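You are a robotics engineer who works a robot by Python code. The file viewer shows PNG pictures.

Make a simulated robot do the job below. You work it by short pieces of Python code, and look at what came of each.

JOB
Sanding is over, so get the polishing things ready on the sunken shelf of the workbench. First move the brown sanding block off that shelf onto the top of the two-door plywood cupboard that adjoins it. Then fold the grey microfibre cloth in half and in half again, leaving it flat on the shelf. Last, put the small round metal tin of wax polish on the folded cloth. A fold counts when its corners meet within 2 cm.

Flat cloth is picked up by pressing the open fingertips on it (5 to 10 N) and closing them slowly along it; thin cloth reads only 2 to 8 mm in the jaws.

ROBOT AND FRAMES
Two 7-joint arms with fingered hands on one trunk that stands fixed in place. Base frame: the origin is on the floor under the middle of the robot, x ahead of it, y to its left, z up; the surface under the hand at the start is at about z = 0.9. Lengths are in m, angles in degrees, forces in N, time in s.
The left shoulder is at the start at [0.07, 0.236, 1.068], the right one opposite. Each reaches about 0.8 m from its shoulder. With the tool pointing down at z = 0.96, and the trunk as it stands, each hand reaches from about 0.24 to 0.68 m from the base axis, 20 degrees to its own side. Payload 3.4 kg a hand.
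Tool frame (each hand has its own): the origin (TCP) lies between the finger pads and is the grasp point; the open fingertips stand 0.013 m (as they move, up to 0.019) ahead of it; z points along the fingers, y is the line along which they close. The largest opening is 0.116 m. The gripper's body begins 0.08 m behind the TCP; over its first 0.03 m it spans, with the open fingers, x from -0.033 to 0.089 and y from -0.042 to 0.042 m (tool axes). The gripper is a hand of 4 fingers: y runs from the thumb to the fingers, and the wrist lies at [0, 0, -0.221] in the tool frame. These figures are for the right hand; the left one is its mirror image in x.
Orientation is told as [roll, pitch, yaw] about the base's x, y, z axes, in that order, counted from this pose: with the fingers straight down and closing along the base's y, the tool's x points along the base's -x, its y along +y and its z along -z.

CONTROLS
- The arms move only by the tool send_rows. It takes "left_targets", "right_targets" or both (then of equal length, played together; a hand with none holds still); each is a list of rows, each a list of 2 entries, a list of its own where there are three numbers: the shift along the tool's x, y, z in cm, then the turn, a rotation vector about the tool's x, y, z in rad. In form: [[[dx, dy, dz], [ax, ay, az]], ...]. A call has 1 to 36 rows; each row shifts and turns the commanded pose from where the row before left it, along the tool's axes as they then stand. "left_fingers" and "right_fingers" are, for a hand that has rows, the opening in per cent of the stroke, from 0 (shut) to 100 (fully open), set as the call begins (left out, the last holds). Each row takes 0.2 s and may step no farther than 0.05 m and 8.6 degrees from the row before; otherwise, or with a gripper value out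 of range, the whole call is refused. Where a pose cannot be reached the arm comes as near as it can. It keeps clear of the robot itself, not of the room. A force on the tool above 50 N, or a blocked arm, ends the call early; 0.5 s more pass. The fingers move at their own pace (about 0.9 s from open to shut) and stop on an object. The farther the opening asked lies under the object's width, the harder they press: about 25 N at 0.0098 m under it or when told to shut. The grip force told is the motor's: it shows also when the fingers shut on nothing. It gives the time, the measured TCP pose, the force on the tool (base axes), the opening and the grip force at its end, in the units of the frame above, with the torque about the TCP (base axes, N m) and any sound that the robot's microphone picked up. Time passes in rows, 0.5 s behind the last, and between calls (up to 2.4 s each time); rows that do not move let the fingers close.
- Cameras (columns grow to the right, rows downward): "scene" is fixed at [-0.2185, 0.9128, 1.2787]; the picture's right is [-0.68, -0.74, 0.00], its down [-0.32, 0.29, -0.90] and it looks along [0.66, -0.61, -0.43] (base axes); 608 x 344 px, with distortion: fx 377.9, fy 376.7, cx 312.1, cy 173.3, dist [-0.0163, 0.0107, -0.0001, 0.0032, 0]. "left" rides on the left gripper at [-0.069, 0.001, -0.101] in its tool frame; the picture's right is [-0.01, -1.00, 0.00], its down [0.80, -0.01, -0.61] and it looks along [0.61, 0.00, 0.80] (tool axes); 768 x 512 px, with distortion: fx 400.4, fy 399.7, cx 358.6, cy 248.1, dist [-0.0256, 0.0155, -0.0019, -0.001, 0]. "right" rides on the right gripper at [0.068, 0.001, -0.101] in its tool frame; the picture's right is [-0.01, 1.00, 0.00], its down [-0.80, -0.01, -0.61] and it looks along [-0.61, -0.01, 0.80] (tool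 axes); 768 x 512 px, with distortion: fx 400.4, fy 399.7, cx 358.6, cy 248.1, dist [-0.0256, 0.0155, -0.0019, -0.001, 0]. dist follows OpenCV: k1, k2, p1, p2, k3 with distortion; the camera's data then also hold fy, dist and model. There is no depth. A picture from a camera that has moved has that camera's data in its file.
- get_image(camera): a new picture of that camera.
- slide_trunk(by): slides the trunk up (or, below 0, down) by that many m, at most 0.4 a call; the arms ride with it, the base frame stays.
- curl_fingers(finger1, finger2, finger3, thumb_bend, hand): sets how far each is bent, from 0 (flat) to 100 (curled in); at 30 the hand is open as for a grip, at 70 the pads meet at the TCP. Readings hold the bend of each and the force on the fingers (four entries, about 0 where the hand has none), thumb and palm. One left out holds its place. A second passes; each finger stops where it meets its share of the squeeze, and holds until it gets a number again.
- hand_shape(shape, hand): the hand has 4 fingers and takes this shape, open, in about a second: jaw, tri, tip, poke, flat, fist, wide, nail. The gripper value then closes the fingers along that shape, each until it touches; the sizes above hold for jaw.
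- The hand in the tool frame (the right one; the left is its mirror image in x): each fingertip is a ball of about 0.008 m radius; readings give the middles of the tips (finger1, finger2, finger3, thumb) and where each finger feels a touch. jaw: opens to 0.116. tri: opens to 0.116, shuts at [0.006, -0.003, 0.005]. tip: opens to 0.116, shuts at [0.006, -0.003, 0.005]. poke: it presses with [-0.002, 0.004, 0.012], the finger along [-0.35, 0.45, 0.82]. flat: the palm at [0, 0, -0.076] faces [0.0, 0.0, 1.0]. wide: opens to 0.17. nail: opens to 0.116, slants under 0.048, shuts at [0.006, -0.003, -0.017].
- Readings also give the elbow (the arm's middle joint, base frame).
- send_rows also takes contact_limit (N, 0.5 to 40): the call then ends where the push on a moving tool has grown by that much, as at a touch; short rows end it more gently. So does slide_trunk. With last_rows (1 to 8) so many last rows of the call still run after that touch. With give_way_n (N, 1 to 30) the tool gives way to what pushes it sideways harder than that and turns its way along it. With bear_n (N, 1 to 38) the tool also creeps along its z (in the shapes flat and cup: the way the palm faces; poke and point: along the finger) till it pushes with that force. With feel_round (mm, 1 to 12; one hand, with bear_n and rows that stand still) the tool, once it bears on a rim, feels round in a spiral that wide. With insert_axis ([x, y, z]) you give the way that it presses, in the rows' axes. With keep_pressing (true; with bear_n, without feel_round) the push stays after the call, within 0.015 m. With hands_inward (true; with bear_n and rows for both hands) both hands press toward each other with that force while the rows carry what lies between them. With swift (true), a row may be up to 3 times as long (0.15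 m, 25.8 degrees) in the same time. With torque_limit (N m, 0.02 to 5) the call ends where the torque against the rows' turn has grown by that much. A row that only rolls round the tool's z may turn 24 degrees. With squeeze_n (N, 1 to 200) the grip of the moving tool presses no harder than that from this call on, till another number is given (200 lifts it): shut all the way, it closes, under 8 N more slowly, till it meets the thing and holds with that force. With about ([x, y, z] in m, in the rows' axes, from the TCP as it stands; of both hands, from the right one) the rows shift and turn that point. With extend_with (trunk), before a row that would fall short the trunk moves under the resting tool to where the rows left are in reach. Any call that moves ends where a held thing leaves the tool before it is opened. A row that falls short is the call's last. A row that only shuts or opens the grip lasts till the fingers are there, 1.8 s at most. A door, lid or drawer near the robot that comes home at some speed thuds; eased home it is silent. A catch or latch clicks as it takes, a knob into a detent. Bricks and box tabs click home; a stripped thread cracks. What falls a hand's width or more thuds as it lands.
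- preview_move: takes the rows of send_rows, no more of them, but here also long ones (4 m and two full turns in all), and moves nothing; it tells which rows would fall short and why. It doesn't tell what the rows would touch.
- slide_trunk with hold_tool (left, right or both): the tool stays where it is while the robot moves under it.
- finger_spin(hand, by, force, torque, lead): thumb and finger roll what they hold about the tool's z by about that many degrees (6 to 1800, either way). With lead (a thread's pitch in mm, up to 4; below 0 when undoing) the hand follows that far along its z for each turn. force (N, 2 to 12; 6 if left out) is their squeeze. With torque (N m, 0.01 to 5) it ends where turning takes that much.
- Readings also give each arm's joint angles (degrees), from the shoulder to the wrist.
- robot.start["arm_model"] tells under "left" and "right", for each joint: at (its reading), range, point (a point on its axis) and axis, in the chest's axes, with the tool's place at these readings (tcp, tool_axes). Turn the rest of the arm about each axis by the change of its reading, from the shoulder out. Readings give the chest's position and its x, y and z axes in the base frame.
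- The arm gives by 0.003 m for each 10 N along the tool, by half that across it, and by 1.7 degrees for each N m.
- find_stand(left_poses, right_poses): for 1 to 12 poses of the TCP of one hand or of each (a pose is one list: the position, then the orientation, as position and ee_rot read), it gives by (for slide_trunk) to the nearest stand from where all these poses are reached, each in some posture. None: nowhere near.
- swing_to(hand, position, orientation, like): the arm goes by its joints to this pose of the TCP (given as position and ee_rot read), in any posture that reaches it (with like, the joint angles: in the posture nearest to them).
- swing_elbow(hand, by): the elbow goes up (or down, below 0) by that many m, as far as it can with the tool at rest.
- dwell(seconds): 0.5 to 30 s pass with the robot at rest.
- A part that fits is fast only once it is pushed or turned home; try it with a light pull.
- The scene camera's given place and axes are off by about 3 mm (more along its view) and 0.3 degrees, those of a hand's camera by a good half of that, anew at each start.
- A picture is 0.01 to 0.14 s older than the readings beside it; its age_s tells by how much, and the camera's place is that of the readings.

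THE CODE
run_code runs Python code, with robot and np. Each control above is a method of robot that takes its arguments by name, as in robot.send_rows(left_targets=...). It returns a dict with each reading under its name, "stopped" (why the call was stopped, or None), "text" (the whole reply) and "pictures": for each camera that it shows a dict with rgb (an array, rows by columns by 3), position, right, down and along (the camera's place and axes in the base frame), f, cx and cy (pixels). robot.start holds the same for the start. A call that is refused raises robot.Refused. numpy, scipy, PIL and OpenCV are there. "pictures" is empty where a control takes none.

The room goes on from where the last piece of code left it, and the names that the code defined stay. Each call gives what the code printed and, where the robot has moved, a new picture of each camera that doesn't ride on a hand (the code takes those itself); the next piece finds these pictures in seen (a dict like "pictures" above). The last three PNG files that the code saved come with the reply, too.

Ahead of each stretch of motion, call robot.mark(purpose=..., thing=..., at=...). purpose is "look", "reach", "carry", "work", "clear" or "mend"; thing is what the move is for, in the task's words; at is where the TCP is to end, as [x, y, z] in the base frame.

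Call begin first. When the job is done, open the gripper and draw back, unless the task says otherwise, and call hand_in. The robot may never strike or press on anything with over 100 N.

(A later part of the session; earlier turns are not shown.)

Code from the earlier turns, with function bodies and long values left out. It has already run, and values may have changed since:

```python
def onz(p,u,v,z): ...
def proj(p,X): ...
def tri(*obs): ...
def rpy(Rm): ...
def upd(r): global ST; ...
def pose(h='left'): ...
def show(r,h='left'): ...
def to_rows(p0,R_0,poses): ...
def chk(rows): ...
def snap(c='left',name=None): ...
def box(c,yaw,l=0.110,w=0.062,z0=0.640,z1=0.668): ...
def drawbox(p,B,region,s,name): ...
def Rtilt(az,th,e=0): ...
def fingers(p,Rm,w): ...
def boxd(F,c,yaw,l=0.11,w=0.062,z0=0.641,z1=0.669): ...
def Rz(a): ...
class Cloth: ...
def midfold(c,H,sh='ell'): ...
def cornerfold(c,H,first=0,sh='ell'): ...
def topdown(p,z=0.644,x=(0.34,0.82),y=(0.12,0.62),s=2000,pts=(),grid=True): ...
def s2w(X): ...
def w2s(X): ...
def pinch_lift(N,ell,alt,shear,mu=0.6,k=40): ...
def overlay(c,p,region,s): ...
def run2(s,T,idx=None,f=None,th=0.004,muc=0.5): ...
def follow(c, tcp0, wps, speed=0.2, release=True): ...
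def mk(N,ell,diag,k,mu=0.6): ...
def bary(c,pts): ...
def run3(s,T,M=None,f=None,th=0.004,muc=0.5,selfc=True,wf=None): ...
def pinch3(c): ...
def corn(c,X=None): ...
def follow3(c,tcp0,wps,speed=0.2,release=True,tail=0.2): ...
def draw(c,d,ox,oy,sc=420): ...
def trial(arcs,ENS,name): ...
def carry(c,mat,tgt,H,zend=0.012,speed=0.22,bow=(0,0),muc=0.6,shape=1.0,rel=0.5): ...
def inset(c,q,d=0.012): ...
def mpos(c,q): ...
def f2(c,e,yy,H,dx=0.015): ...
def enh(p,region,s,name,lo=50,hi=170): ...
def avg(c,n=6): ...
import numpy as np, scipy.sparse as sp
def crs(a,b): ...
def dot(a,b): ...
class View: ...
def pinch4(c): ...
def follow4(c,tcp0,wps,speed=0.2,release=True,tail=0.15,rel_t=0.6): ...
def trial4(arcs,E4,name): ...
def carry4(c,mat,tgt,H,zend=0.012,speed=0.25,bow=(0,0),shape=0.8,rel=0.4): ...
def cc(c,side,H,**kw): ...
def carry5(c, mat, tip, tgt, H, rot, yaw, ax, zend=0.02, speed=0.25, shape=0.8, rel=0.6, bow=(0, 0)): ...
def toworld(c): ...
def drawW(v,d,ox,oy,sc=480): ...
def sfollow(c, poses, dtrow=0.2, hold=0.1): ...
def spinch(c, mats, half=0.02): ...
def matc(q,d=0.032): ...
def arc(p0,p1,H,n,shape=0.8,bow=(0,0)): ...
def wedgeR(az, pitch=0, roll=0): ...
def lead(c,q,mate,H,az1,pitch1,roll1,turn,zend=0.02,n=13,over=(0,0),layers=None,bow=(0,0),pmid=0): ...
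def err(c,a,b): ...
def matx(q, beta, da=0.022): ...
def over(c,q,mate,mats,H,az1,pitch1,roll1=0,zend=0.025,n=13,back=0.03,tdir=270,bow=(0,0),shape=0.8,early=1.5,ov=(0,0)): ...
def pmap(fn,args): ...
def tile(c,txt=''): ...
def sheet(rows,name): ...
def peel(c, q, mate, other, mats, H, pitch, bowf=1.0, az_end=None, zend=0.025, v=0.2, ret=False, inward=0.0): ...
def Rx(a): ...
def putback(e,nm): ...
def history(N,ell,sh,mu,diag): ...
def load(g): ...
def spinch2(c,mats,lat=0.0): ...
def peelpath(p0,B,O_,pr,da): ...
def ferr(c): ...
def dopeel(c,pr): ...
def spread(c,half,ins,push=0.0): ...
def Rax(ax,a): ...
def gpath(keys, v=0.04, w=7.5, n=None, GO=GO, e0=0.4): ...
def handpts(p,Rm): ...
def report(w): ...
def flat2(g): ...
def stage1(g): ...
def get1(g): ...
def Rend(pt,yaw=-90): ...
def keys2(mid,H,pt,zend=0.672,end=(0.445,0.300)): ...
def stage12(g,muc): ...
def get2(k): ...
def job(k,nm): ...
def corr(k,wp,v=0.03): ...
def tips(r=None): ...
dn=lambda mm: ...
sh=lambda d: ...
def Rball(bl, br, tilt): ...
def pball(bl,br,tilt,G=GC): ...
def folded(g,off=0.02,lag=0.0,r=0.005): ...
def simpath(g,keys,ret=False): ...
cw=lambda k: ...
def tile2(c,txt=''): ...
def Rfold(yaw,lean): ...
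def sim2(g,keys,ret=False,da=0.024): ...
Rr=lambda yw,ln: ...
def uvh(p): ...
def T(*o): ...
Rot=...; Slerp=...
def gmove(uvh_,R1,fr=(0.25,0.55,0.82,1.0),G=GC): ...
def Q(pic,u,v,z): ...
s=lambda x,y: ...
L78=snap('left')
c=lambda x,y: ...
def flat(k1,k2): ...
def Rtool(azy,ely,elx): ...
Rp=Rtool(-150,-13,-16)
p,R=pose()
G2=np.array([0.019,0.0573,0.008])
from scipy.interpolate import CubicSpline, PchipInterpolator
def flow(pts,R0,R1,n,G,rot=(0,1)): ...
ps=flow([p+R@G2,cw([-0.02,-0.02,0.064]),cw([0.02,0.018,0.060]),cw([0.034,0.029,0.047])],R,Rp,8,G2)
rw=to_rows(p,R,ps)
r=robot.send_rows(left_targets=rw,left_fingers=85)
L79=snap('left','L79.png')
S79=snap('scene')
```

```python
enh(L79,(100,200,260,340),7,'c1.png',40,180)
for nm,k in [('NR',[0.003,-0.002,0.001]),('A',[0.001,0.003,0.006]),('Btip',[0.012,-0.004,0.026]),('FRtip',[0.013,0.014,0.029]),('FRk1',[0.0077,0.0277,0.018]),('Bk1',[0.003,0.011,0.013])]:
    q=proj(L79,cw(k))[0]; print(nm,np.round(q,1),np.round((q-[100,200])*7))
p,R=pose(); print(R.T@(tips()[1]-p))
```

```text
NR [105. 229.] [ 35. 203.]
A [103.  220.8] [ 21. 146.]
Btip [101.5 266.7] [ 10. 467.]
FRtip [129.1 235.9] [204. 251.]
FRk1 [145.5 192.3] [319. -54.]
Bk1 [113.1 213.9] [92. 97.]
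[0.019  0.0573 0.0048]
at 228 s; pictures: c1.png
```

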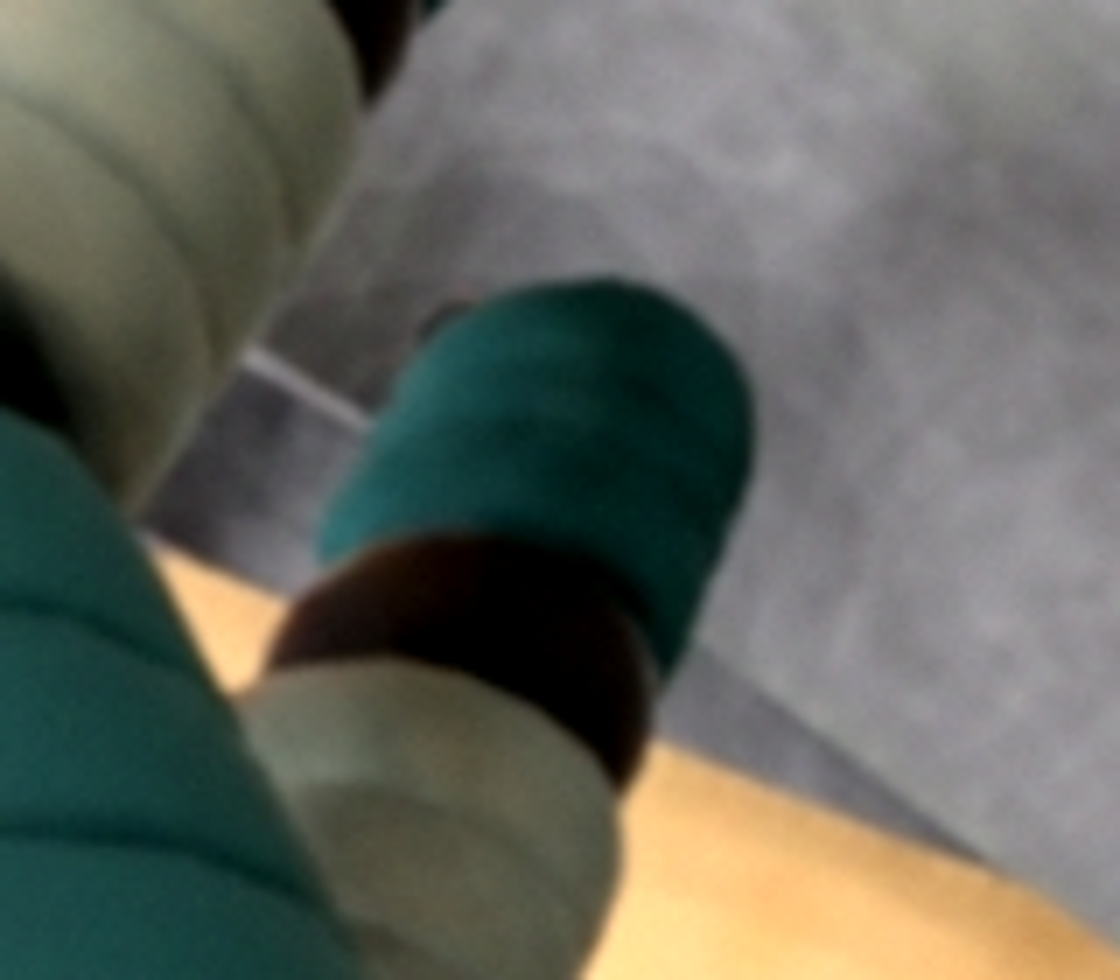

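```python
c79=lambda x,y:(100+x/7-0.5,200+y/7-0.5)
def edge3d(picA,ptsA,picB,lineB,hs=np.arange(0.0,0.04,0.0002)):
    lb=np.array(lineB,float)
    for a in ptsA:
        best=None
        for h in hs:
            X=onz(picA,*a,0.642+h); q=proj(picB,X)[0]
            d=min(np.linalg.norm(q-(lb[i]+np.clip((q-lb[i])@(lb[i+1]-lb[i])/np.sum((lb[i+1]-lb[i])**2),0,1)*(lb[i+1]-lb[i]))) for i in range(len(lb)-1))
            if best is None or d<best[0]: best=(d,X)
        print('  ',np.round(best[0],2),uvh(best[1]))
print('B right edge'); edge3d(L79,[c79(145,533),c79(280,597),c79(660,742),c79(980,858)],L78,[c(362,575),c(328,712),c(565,845),c(790,965)])
print('FR right edge'); edge3d(L79,[c79(250,355),c79(362,422),c79(700,645),c79(980,858)],L78,[c(505,388),c(545,590),c(610,700),c(760,860),c(920,1040)])
```

```text
B right edge
   0.13 [ 0.0192 -0.0077  0.0182]
   0.05 [ 0.0274 -0.0097  0.0132]
   0.05 [ 0.0511 -0.0059  0.0118]
   0.03 [ 0.073  -0.002   0.0104]
FR right edge
   0.12 [0.0177 0.0106 0.0294]
   0.15 [0.0243 0.0089 0.0256]
   0.14 [0.0477 0.0048 0.019 ]
   0.11 [0.0701 0.0026 0.0196]
at 228 s; pictures: none, as the robot has not moved
```

```python
G2=np.array([0.019,0.0573,0.0048])
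def ballrows(keys,G,R1=None):
    p,R=pose(); R1=R if R1 is None else R1
    sl=Slerp([0,1],Rot.from_matrix([R,R1])); poses=[]
    for i,k in enumerate(keys):
        Rs=sl((i+1)/len(keys)).as_matrix(); poses.append((cw(k)-Rs@G,Rs))
    return to_rows(p,R,poses),poses
keys=[[0.035,0.016,0.047],[0.036,0.004,0.041],[0.034,-0.002,0.032],[0.028,-0.0035,0.027],[0.021,-0.0045,0.0255],[0.015,-0.0055,0.0245],[0.011,-0.0062,0.023],[0.0095,-0.0065,0.0205],[0.0095,-0.0065,0.018],[0.0095,-0.0065,0.016],[0.0095,-0.0065,0.014],[0.0095,-0.0065,0.012],[0.0095,-0.0065,0.010],[0.0095,-0.0065,0.008]]
rw,ps=ballrows(keys,G2)
robot.mark(purpose='work',thing='grey microfibre cloth (smooth the curled corner flat)',at=[float(x) for x in ps[-3][0]])
r=robot.send_rows(left_targets=rw,contact_limit=2.5); upd(r); show(r)
print([uvh(t) for t in tips()])
L80=snap('left','L80.png'); S80=snap('scene')
enh(S80,(245,190,345,260),11,'c3.png',40,170)
```

```text
stopped: None t 232.5
   position [0.4567, 0.3105, 0.6736]
   ee_rot [-13.2, -15.9, 123.8]
   contact_force [-0.6, -0.3, 2.5]
   gripper_width 0.0996
   grasp_force 0.1
   finger forces [0.0, 0.0, 0.1, 0.1, 0.1, 0.0]
   joint angles [119.9, 53.7, -124.5, 110.7, -91.8, 89.7, 84.1]
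   elbow [0.2332, 0.4437, 0.9516]
   chest [0.0008, -0.0004, 0.8755]
  > left joints allow a turn about the tool's z of: [250.0, -80.0]
[array([-0.0159,  0.0189,  0.0196]), array([ 0.0104, -0.0071,  0.0093]), array([0.0923, 0.0676, 0.0343]), array([0.0682, 0.0921, 0.0436])]
at 233 s; pictures: scene, L80.png, c3.png
```

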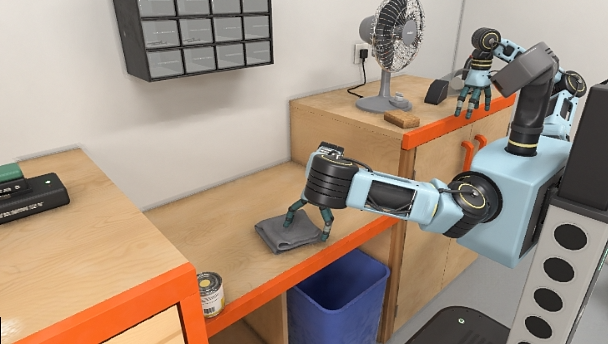

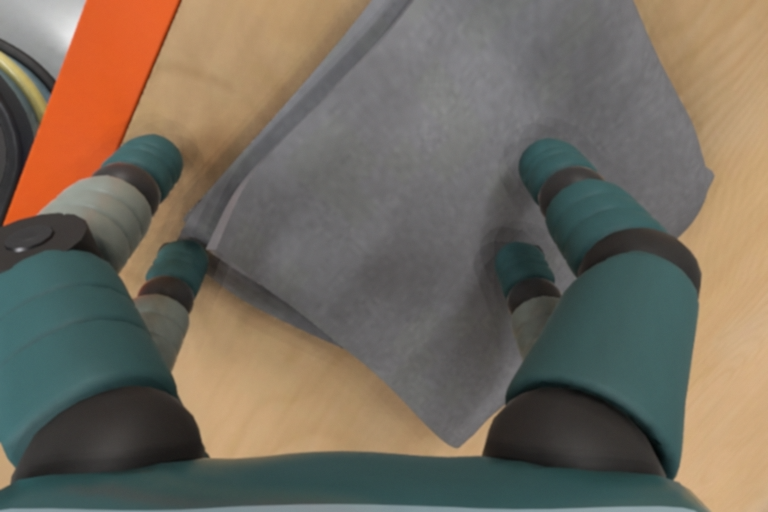

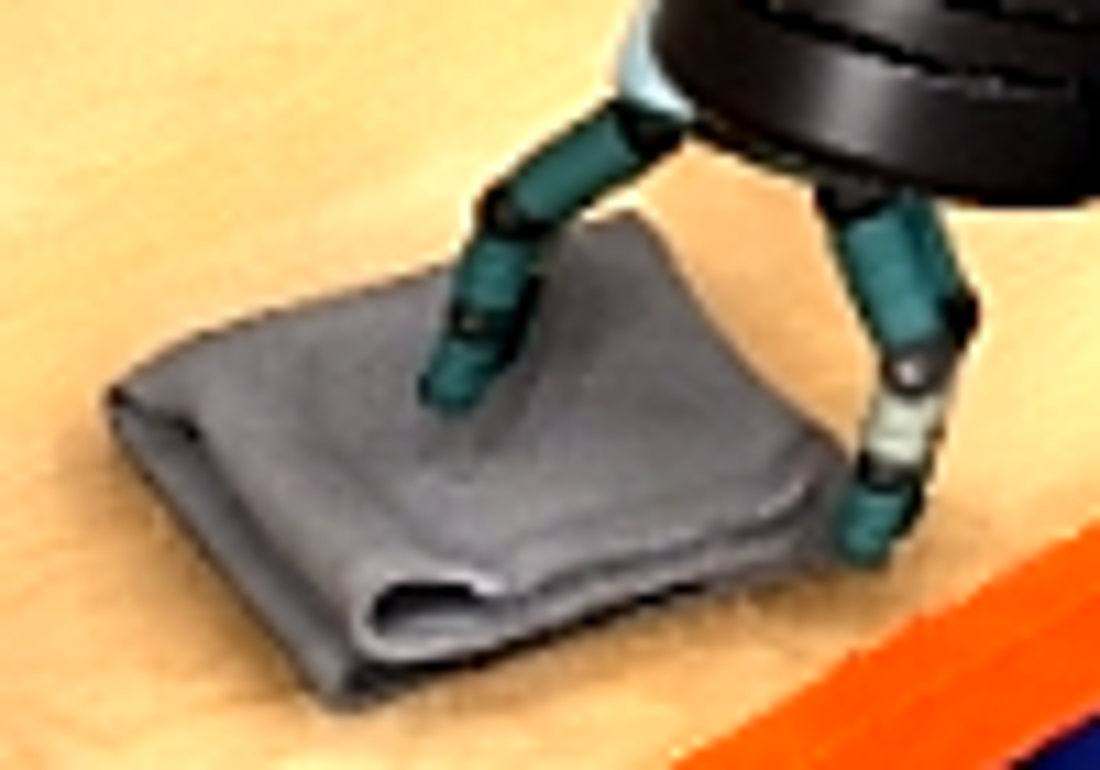

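```python
enh(L80,(140,170,360,360),5,'c1.png',40,180)
topdown(L80,0.656,(0.38,0.62),(0.22,0.46),4000).save('c2.png')
for h in (0.016,0.02,0.025,0.03): print(h,Q(L80,211,250,0.642+h)[1])
```

```text
0.016 [0.0109 0.005  0.016 ]
0.02 [0.0104 0.0065 0.02  ]
0.025 [0.0097 0.0084 0.025 ]
0.03 [0.009  0.0103 0.03  ]
at 233 s; pictures: c1.png, c2.png
```

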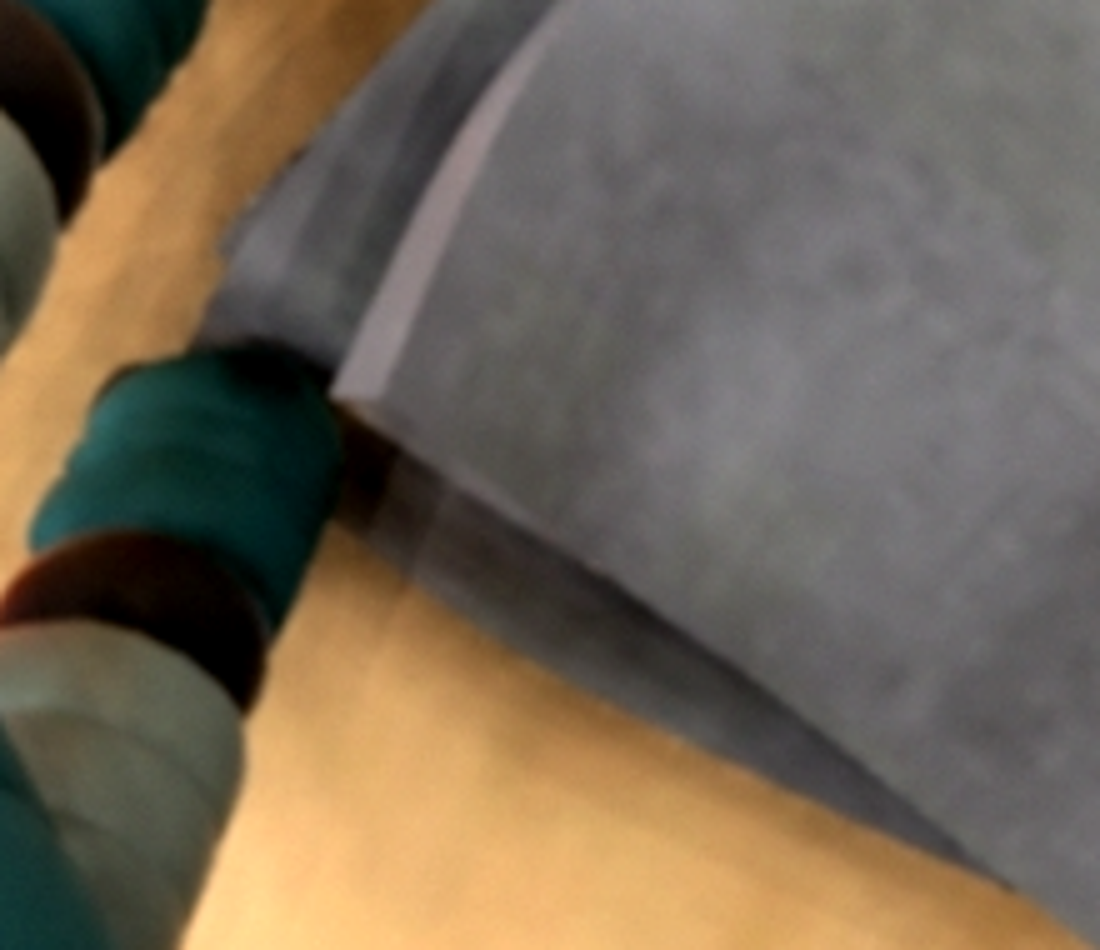

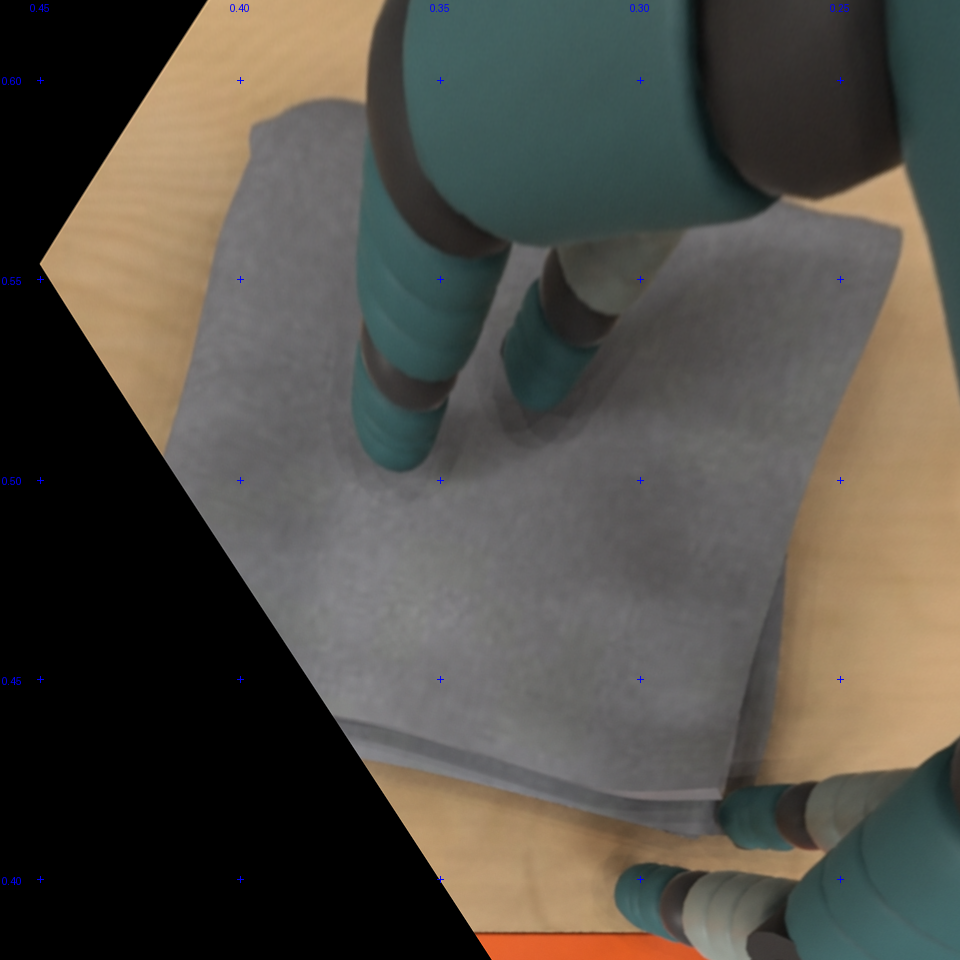

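```python
rw,ps=ballrows([[0.0100,-0.0075,0.014],[0.008,-0.0095,0.022],[0.004,-0.013,0.031],[0.001,-0.016,0.037]],G2)
robot.mark(purpose='clear',thing='grey microfibre cloth',at=[float(x) for x in ps[-1][0]])
r=robot.send_rows(left_targets=rw); upd(r); show(r)
L81=snap('left','L81.png'); S81=snap('scene')
enh(S81,(285,205,345,255),18,'c3.png',40,170)
enh(L81,(170,130,350,290),6,'c1.png',40,180)
```

```text
stopped: None t 233.8
   position [0.4451, 0.305, 0.7003]
   ee_rot [-13.5, -15.9, 123.9]
   contact_force [-0.4, 0.0, -0.8]
   gripper_width 0.1
   grasp_force 0.0
   finger forces [0.1, 0.1, 0.0, 0.0, 0.0, 0.0]
   joint angles [122.8, 54.6, -122.4, 113.2, -89.3, 93.5, 84.9]
   elbow [0.2289, 0.4427, 0.9602]
   chest [0.001, -0.0003, 0.8754]
  > left joints allow a turn about the tool's z of: [250.0, -80.0]
at 234 s; pictures: scene, L81.png, c3.png, c1.png
```

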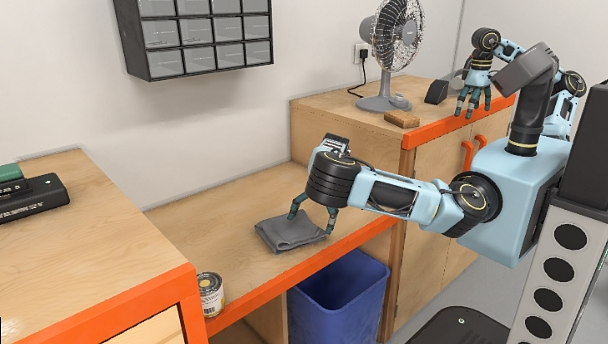

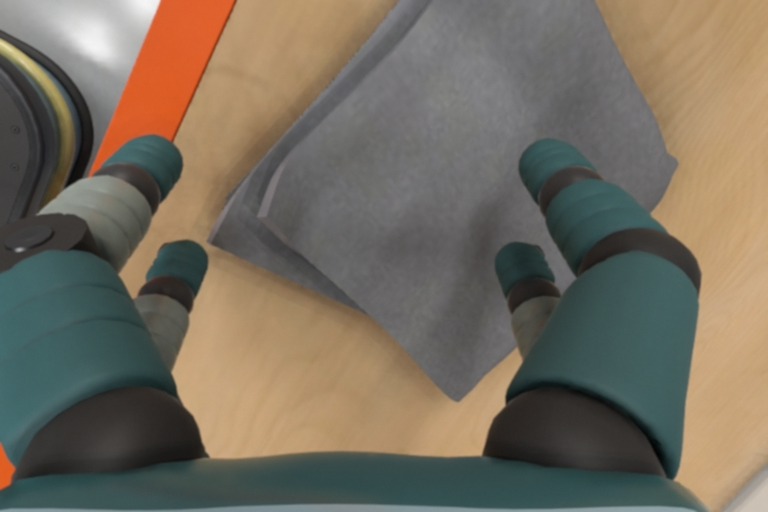

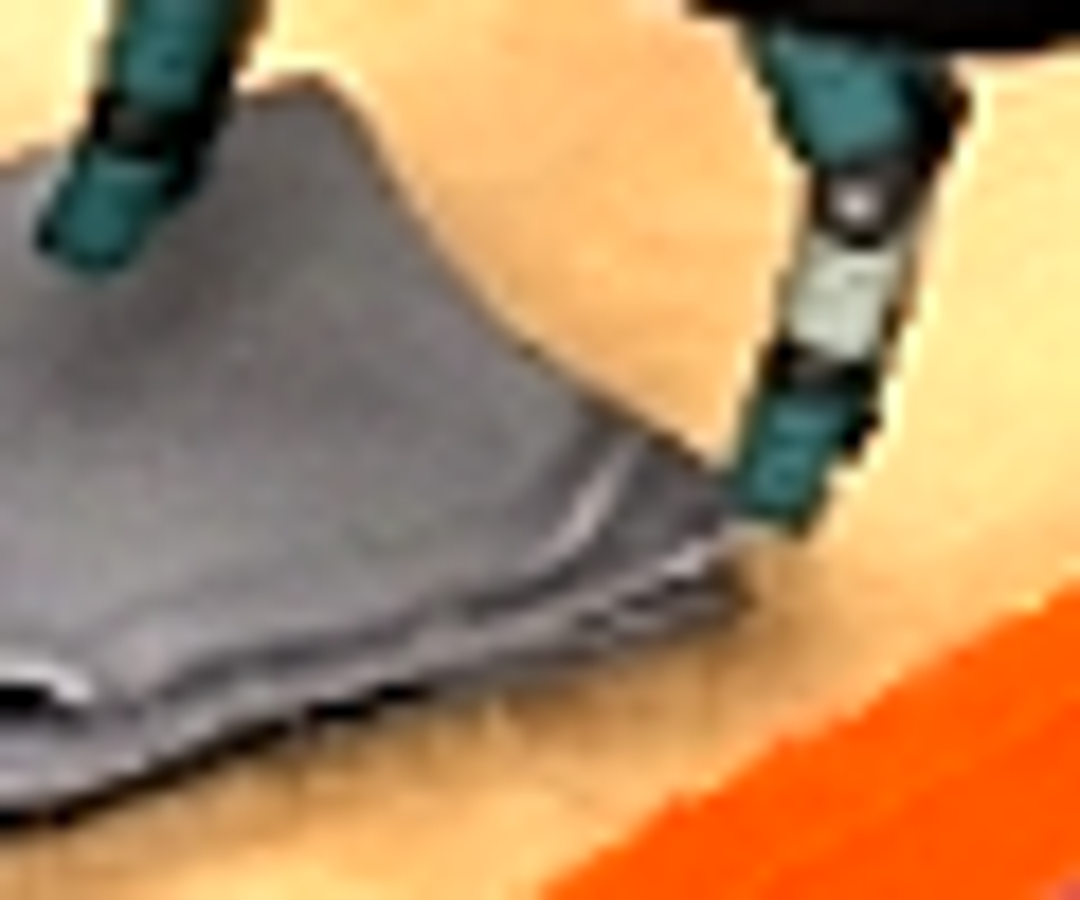

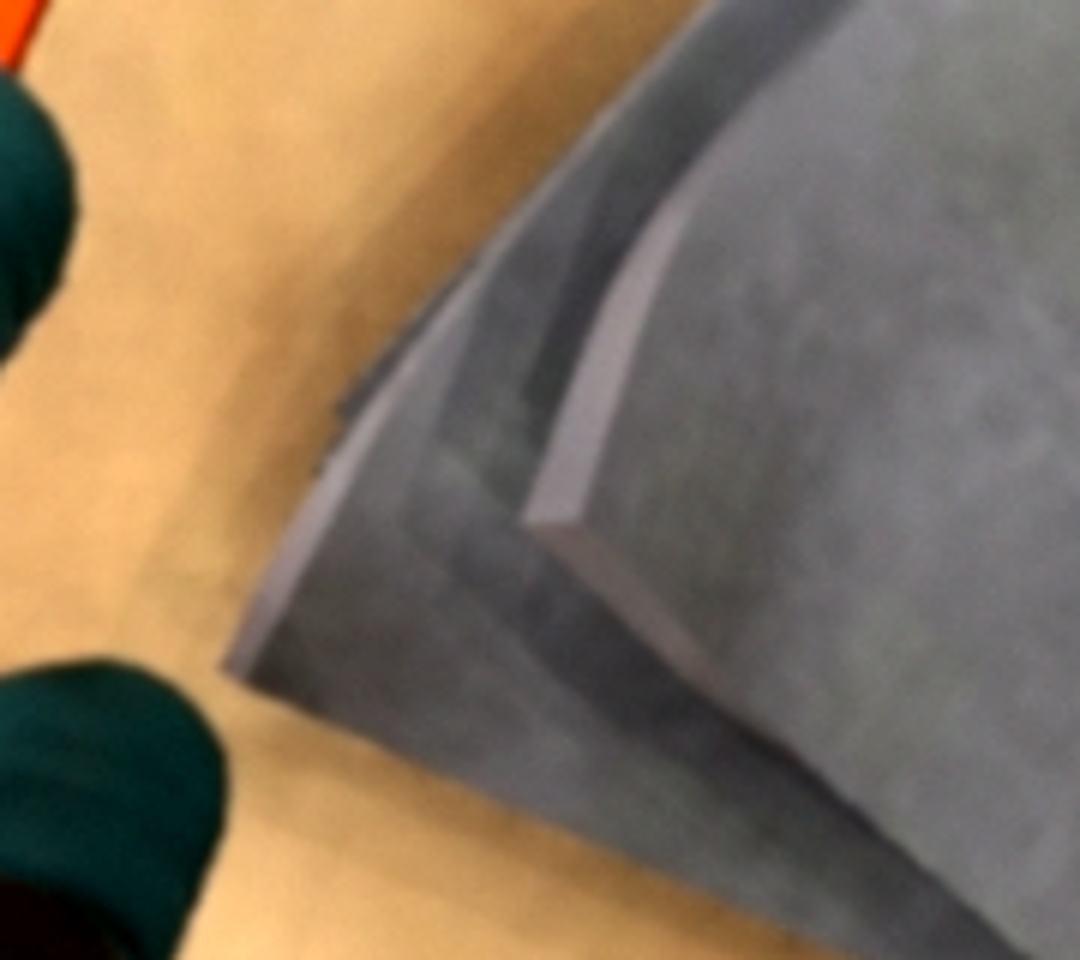

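```python
c81=lambda x,y:(170+x/6-0.5,130+y/6-0.5); s81=lambda x,y:(285+x/18-0.5,205+y/18-0.5)
for nm,a,b in [('B',c81(235,672),s81(745,522)),('FR',c81(553,523),s81(640,435)),('A',c81(335,410),s81(740,590))]:
    t=tri((L81,*a),(S81,*b)); print(nm,uvh(t[0]),t[1])
for h in (0.01,0.014,0.018): print('B',Q(L81,*c81(235,672),0.642+h)[1])
for h in (0.022,0.026,0.03): print('FR',Q(L81,*c81(553,523),0.642+h)[1])
print('A',Q(L81,*c81(335,410),0.648)[1],'NR',Q(L81,*c81(315,475),0.644)[1])
t=tri((L81,*c81(553,523)),(L78,*c(492,388))); print('FR via L78',uvh(t[0]),t[1])
topdown(L81,0.658,(0.39,0.49),(0.24,0.34),9000).save('c2.png')
```

```text
B [ 0.0057 -0.0067  0.0167] [0.006, 0.006]
FR [0.0108 0.0141 0.0354] [0.0022, 0.0022]
A [-0.0007  0.0041  0.0092] [0.0007, 0.0007]
B [ 0.0046 -0.0151  0.01  ]
B [ 0.0042 -0.0136  0.014 ]
B [ 0.0037 -0.0122  0.018 ]
FR [0.0123 0.009  0.022 ]
FR [0.0116 0.0099 0.026 ]
FR [0.0108 0.0108 0.03  ]
A [-0.0007  0.0027  0.006 ] NR [ 0.0013 -0.0029  0.002 ]
FR via L78 [0.0099 0.0118 0.0329] [0.0004, 0.0004]
at 234 s; pictures: c2.png
```

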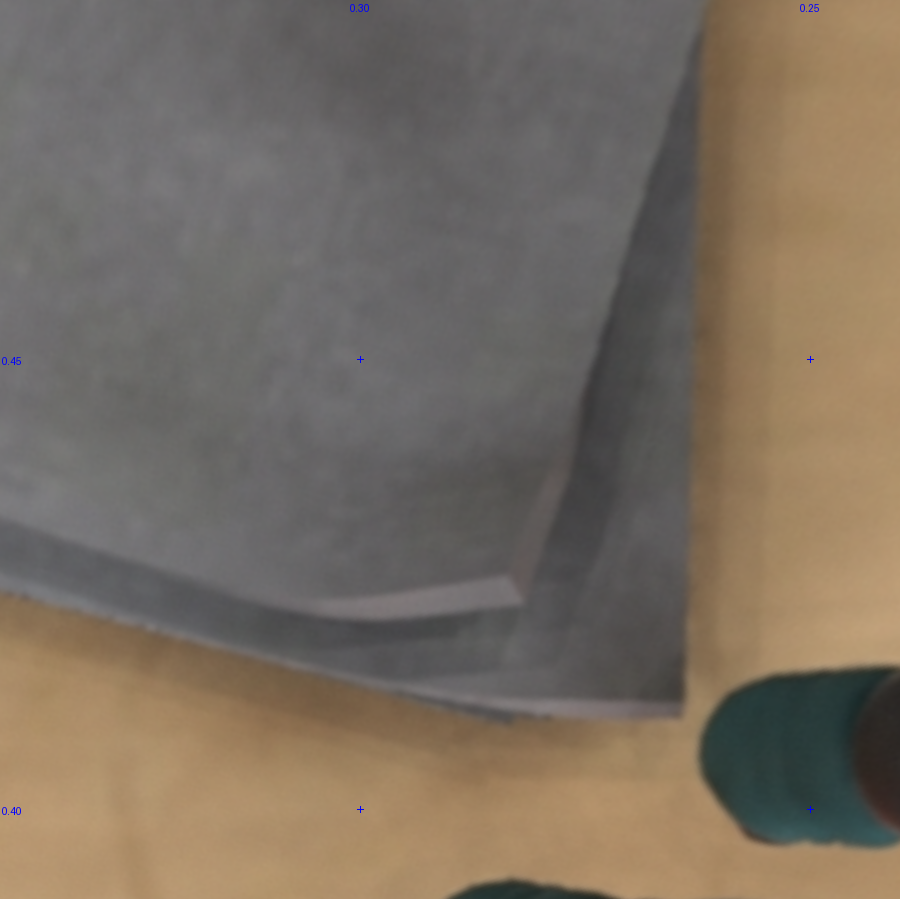

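```python
GM=np.array([0.019,0,0.005])
Rq=Rtool(-147,-6,-16)
p,R=pose(); print('now M',uvh(p+R@GM))
keys=[[0.037,0.020,0.050],[0.030,0.019,0.049],[0.023,0.0185,0.046],[0.019,0.018,0.040],[0.0178,0.018,0.033],[0.0178,0.018,0.028],[0.0178,0.018,0.0258]]
p,R=pose(); sl=Slerp([0,1],Rot.from_matrix([R,Rq])); ps=[]
for i,k in enumerate(keys):
    Rs=sl(min(1,(i+1)/4)).as_matrix(); ps.append((cw(k)-Rs@GM,Rs))
for q,Rs in ps: print([tuple(uvh(q+Rs@np.array([sx*0.019,sy*0.0254,0.005]))) for sx,sy in [(1,1),(1,-1)]].__repr__().replace('np.float64',''))
rw=to_rows(p,R,ps); print(chk(rw))
robot.mark(purpose='mend',thing='grey microfibre cloth (top corner lags)',at=[float(x) for x in ps[-1][0]])
r=robot.send_rows(left_targets=rw,left_fingers=30); upd(r); show(r)
print([uvh(t) for t in tips()])
L82=snap('left','L82.png'); S82=snap('scene')
enh(L82,(250,170,480,350),5,'c1.png',30,170)
```

```text
now M [0.0417 0.0228 0.0484]
[((0.0187), (0.0031), (0.0451)), ((0.0553), (0.0369), (0.0549))]
[((0.0119), (0.0017), (0.0448)), ((0.0481), (0.0363), (0.0532))]
[((0.005), (0.0009), (0.0426)), ((0.041), (0.0361), (0.0494))]
[((0.0011), (0.0001), (0.0373)), ((0.0369), (0.0359), (0.0427))]
[((-0.0001), (0.0001), (0.0303)), ((0.0357), (0.0359), (0.0357))]
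[((-0.0001), (0.0001), (0.0253)), ((0.0357), (0.0359), (0.0307))]
[((-0.0001), (0.0001), (0.0231)), ((0.0357), (0.0359), (0.0285))]
(7, np.float64(0.75459133323563), np.float64(1.8818165382119387))
stopped: None t 235.6
   position [0.4215, 0.3046, 0.6766]
   ee_rot [-5.9, -16.1, 124.7]
   contact_force [0.7, -0.1, -0.3]
   gripper_width 0.0343
   grasp_force 0.0
   finger forces [0.1, 0.0, 0.0, 0.0, 0.0, 0.0]
   joint angles [120.1, 57.2, -122.4, 113.2, -85.2, 93.5, 84.6]
   elbow [0.2239, 0.4529, 0.9478]
   chest [0.001, -0.0002, 0.8754]
  > left joints allow a turn about the tool's z of: [250.0, -90.0]
[array([-0.0265,  0.0249,  0.0324]), array([ 0.0005, -0.0005,  0.0221]), array([0.0365, 0.0343, 0.0271]), array([0.0101, 0.0596, 0.0372])]
at 236 s; pictures: scene, L82.png, c1.png
```

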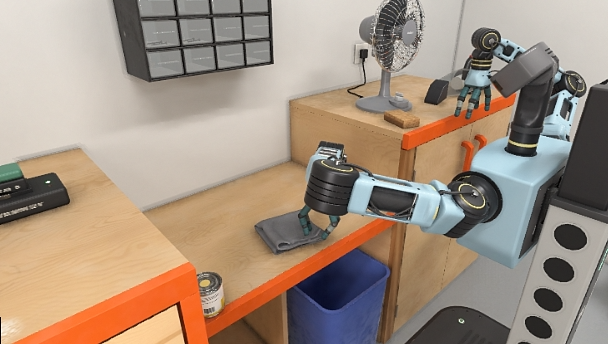

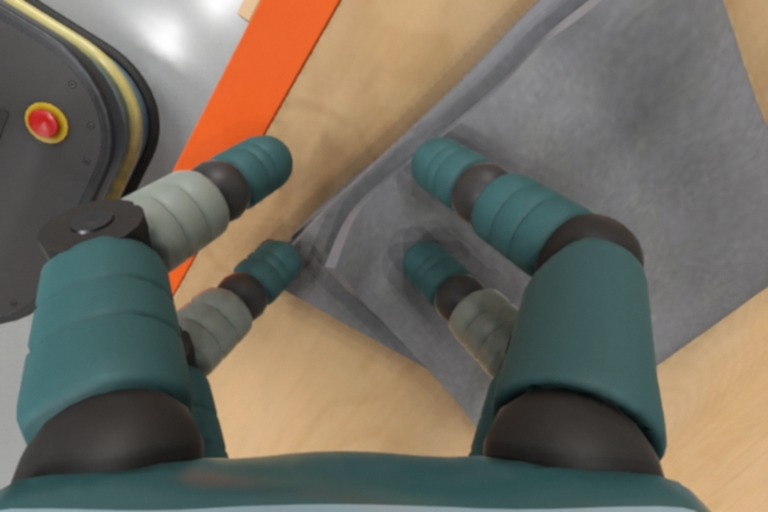

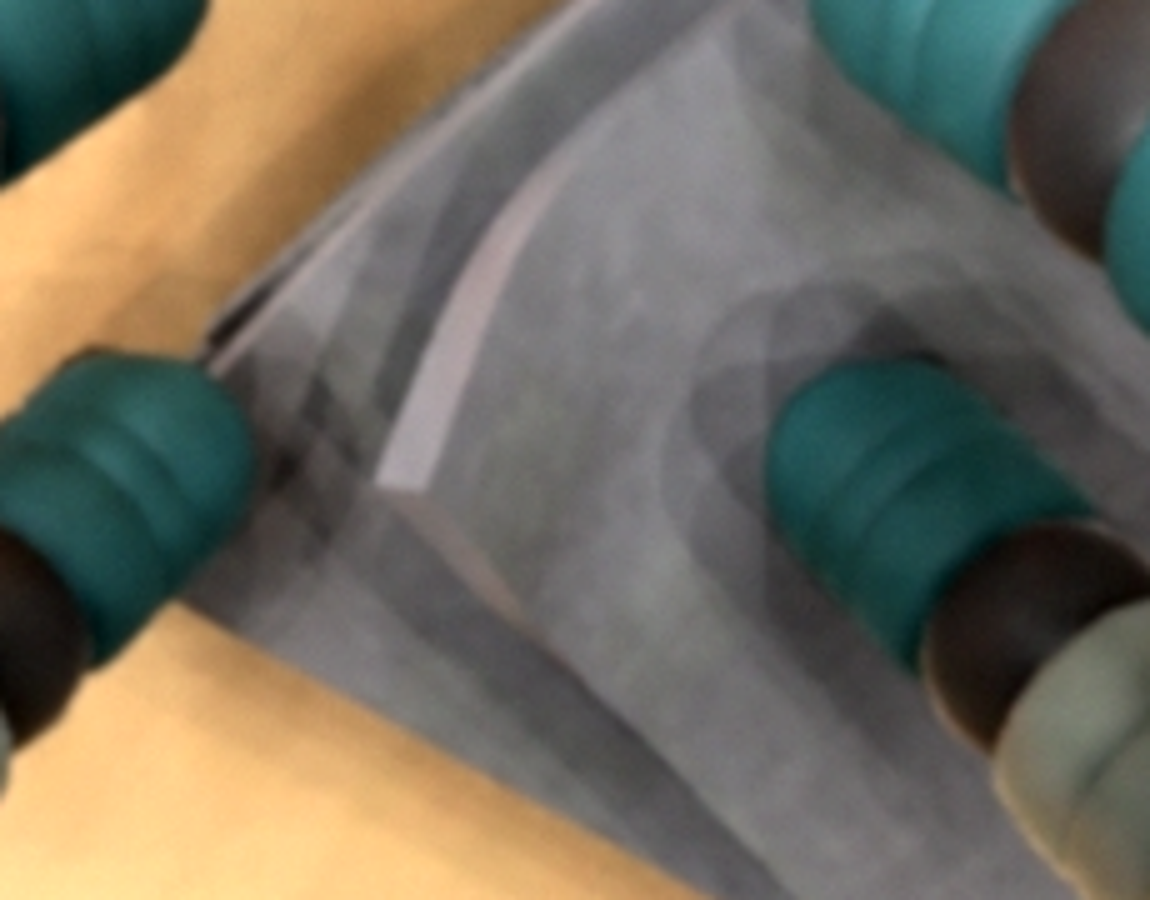

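```python
c82=lambda x,y:(250+x/5-0.5,170+y/5-0.5)
t=tri((L82,*c82(400,490)),(L78,*c(492,388))); print('FR',uvh(t[0]),t[1])
t2=tri((L82,*c82(400,490)),(L81,*c81(553,523))); print('FR',uvh(t2[0]),t2[1])
if uvh(t[0])[2]>0.027:
    d=cw([0.001,0.001,0.0002])-cw([0,0,0])
    rw=[sh(d/2),sh(d/2)]+[[[0,0,0],[0,0,0]]]*5
    p,R=pose()
    robot.mark(purpose='mend',thing='grey microfibre cloth (top corner lags)',at=[float(x) for x in p+d])
    r=robot.send_rows(left_targets=rw,left_fingers=0,squeeze_n=7); upd(r); show(r)
    print([uvh(t) for t in tips()])
    L83=snap('left','L83.png'); S83=snap('scene')
    enh(L83,(250,170,480,350),5,'c1.png',30,170)
```

```text
FR [0.0099 0.0119 0.0329] [0.0004, 0.0004]
FR [0.0104 0.0115 0.0324] [0.0001, 0.0001]
stopped: None t 238.3
   position [0.4243, 0.3048, 0.6759]
   ee_rot [-6.0, -16.1, 124.7]
   contact_force [0.7, 0.6, 0.7]
   gripper_width 0.0
   grasp_force 7.0
   finger forces [0.0, 0.2, 0.0, 0.0, 0.0, 0.0]
   joint angles [119.9, 57.0, -122.4, 112.9, -85.3, 93.3, 84.5]
   elbow [0.2264, 0.453, 0.9444]
   chest [0.0009, -0.0002, 0.8754]
  > left joints allow a turn about the tool's z of: [250.0, -90.0]
[array([-0.0103,  0.038 ,  0.0324]), array([0.0159, 0.0133, 0.0217]), array([0.0273, 0.0255, 0.0223]), array([-0.0026,  0.0458,  0.0344])]
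at 239 s; pictures: scene, L83.png, c1.png
```

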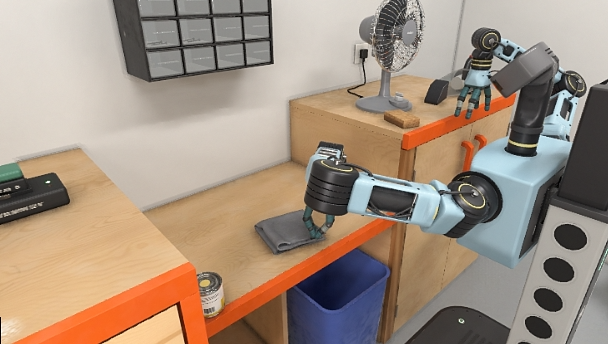

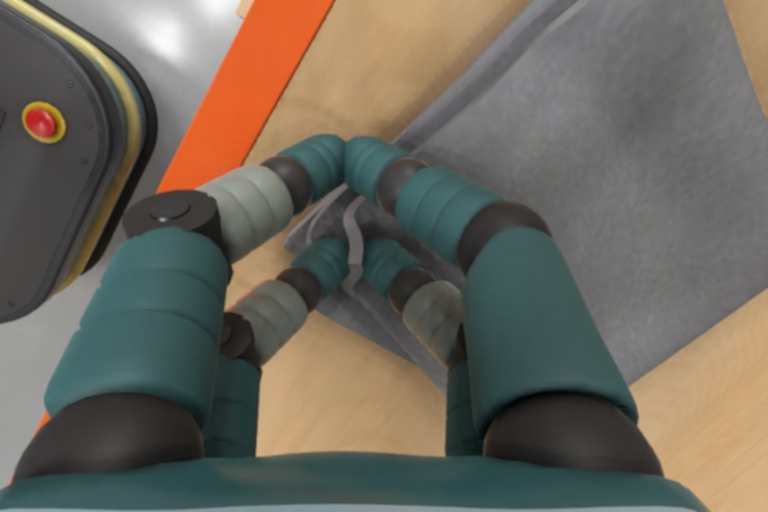

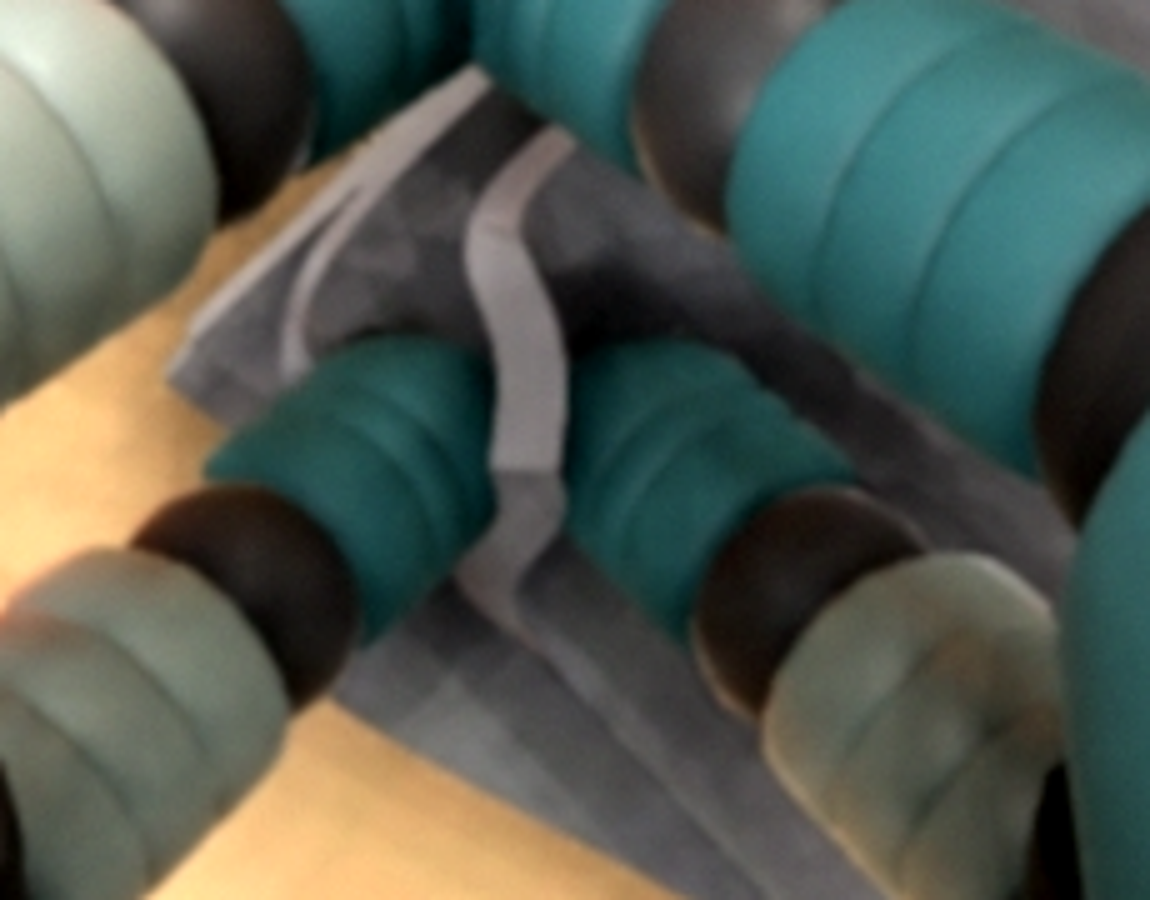

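```python
p,R=pose(); M0=uvh((tips()[1]+tips()[2])/2); print(M0)
def drows(ds):
    return [sh(cw(d)-cw([0,0,0])) for d in ds]
ds=[[0,0,0.0035],[0,-0.002,0.0025],[-0.0005,-0.0035,0.0005],[-0.0005,-0.0035,0],[0,-0.002,0]]
robot.mark(purpose='mend',thing='grey microfibre cloth (top corner lags)',at=[float(x) for x in p+cw(np.sum(ds,0))-cw([0,0,0])])
r=robot.send_rows(left_targets=drows(ds),squeeze_n=12); upd(r); show(r)
print([uvh(t) for t in tips()])
L84=snap('left','L84.png'); S84=snap('scene')
enh(L84,(250,170,480,380),5,'c1.png',30,170)
enh(S84,(245,190,345,260),11,'c3.png',40,170)
```

```text
[0.0216 0.0194 0.022 ]
stopped: None t 240.5
   position [0.422, 0.3005, 0.6878]
   ee_rot [-6.0, -16.1, 124.7]
   contact_force [0.5, 0.5, -0.2]
   gripper_width 0.0
   grasp_force 11.9
   finger forces [0.0, 0.0, 0.0, 0.0, 0.1, 0.1]
   joint angles [120.8, 56.6, -121.4, 112.9, -84.0, 94.7, 84.8]
   elbow [0.2277, 0.4526, 0.9524]
   chest [0.001, -0.0002, 0.8754]
  > left joints allow a turn about the tool's z of: [250.0, -90.0]
[array([-0.0117,  0.0333,  0.0443]), array([0.0146, 0.0086, 0.0336]), array([0.0254, 0.0204, 0.034 ]), array([-0.0046,  0.0399,  0.0458])]
at 241 s; pictures: scene, L84.png, c1.png, c3.png
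```

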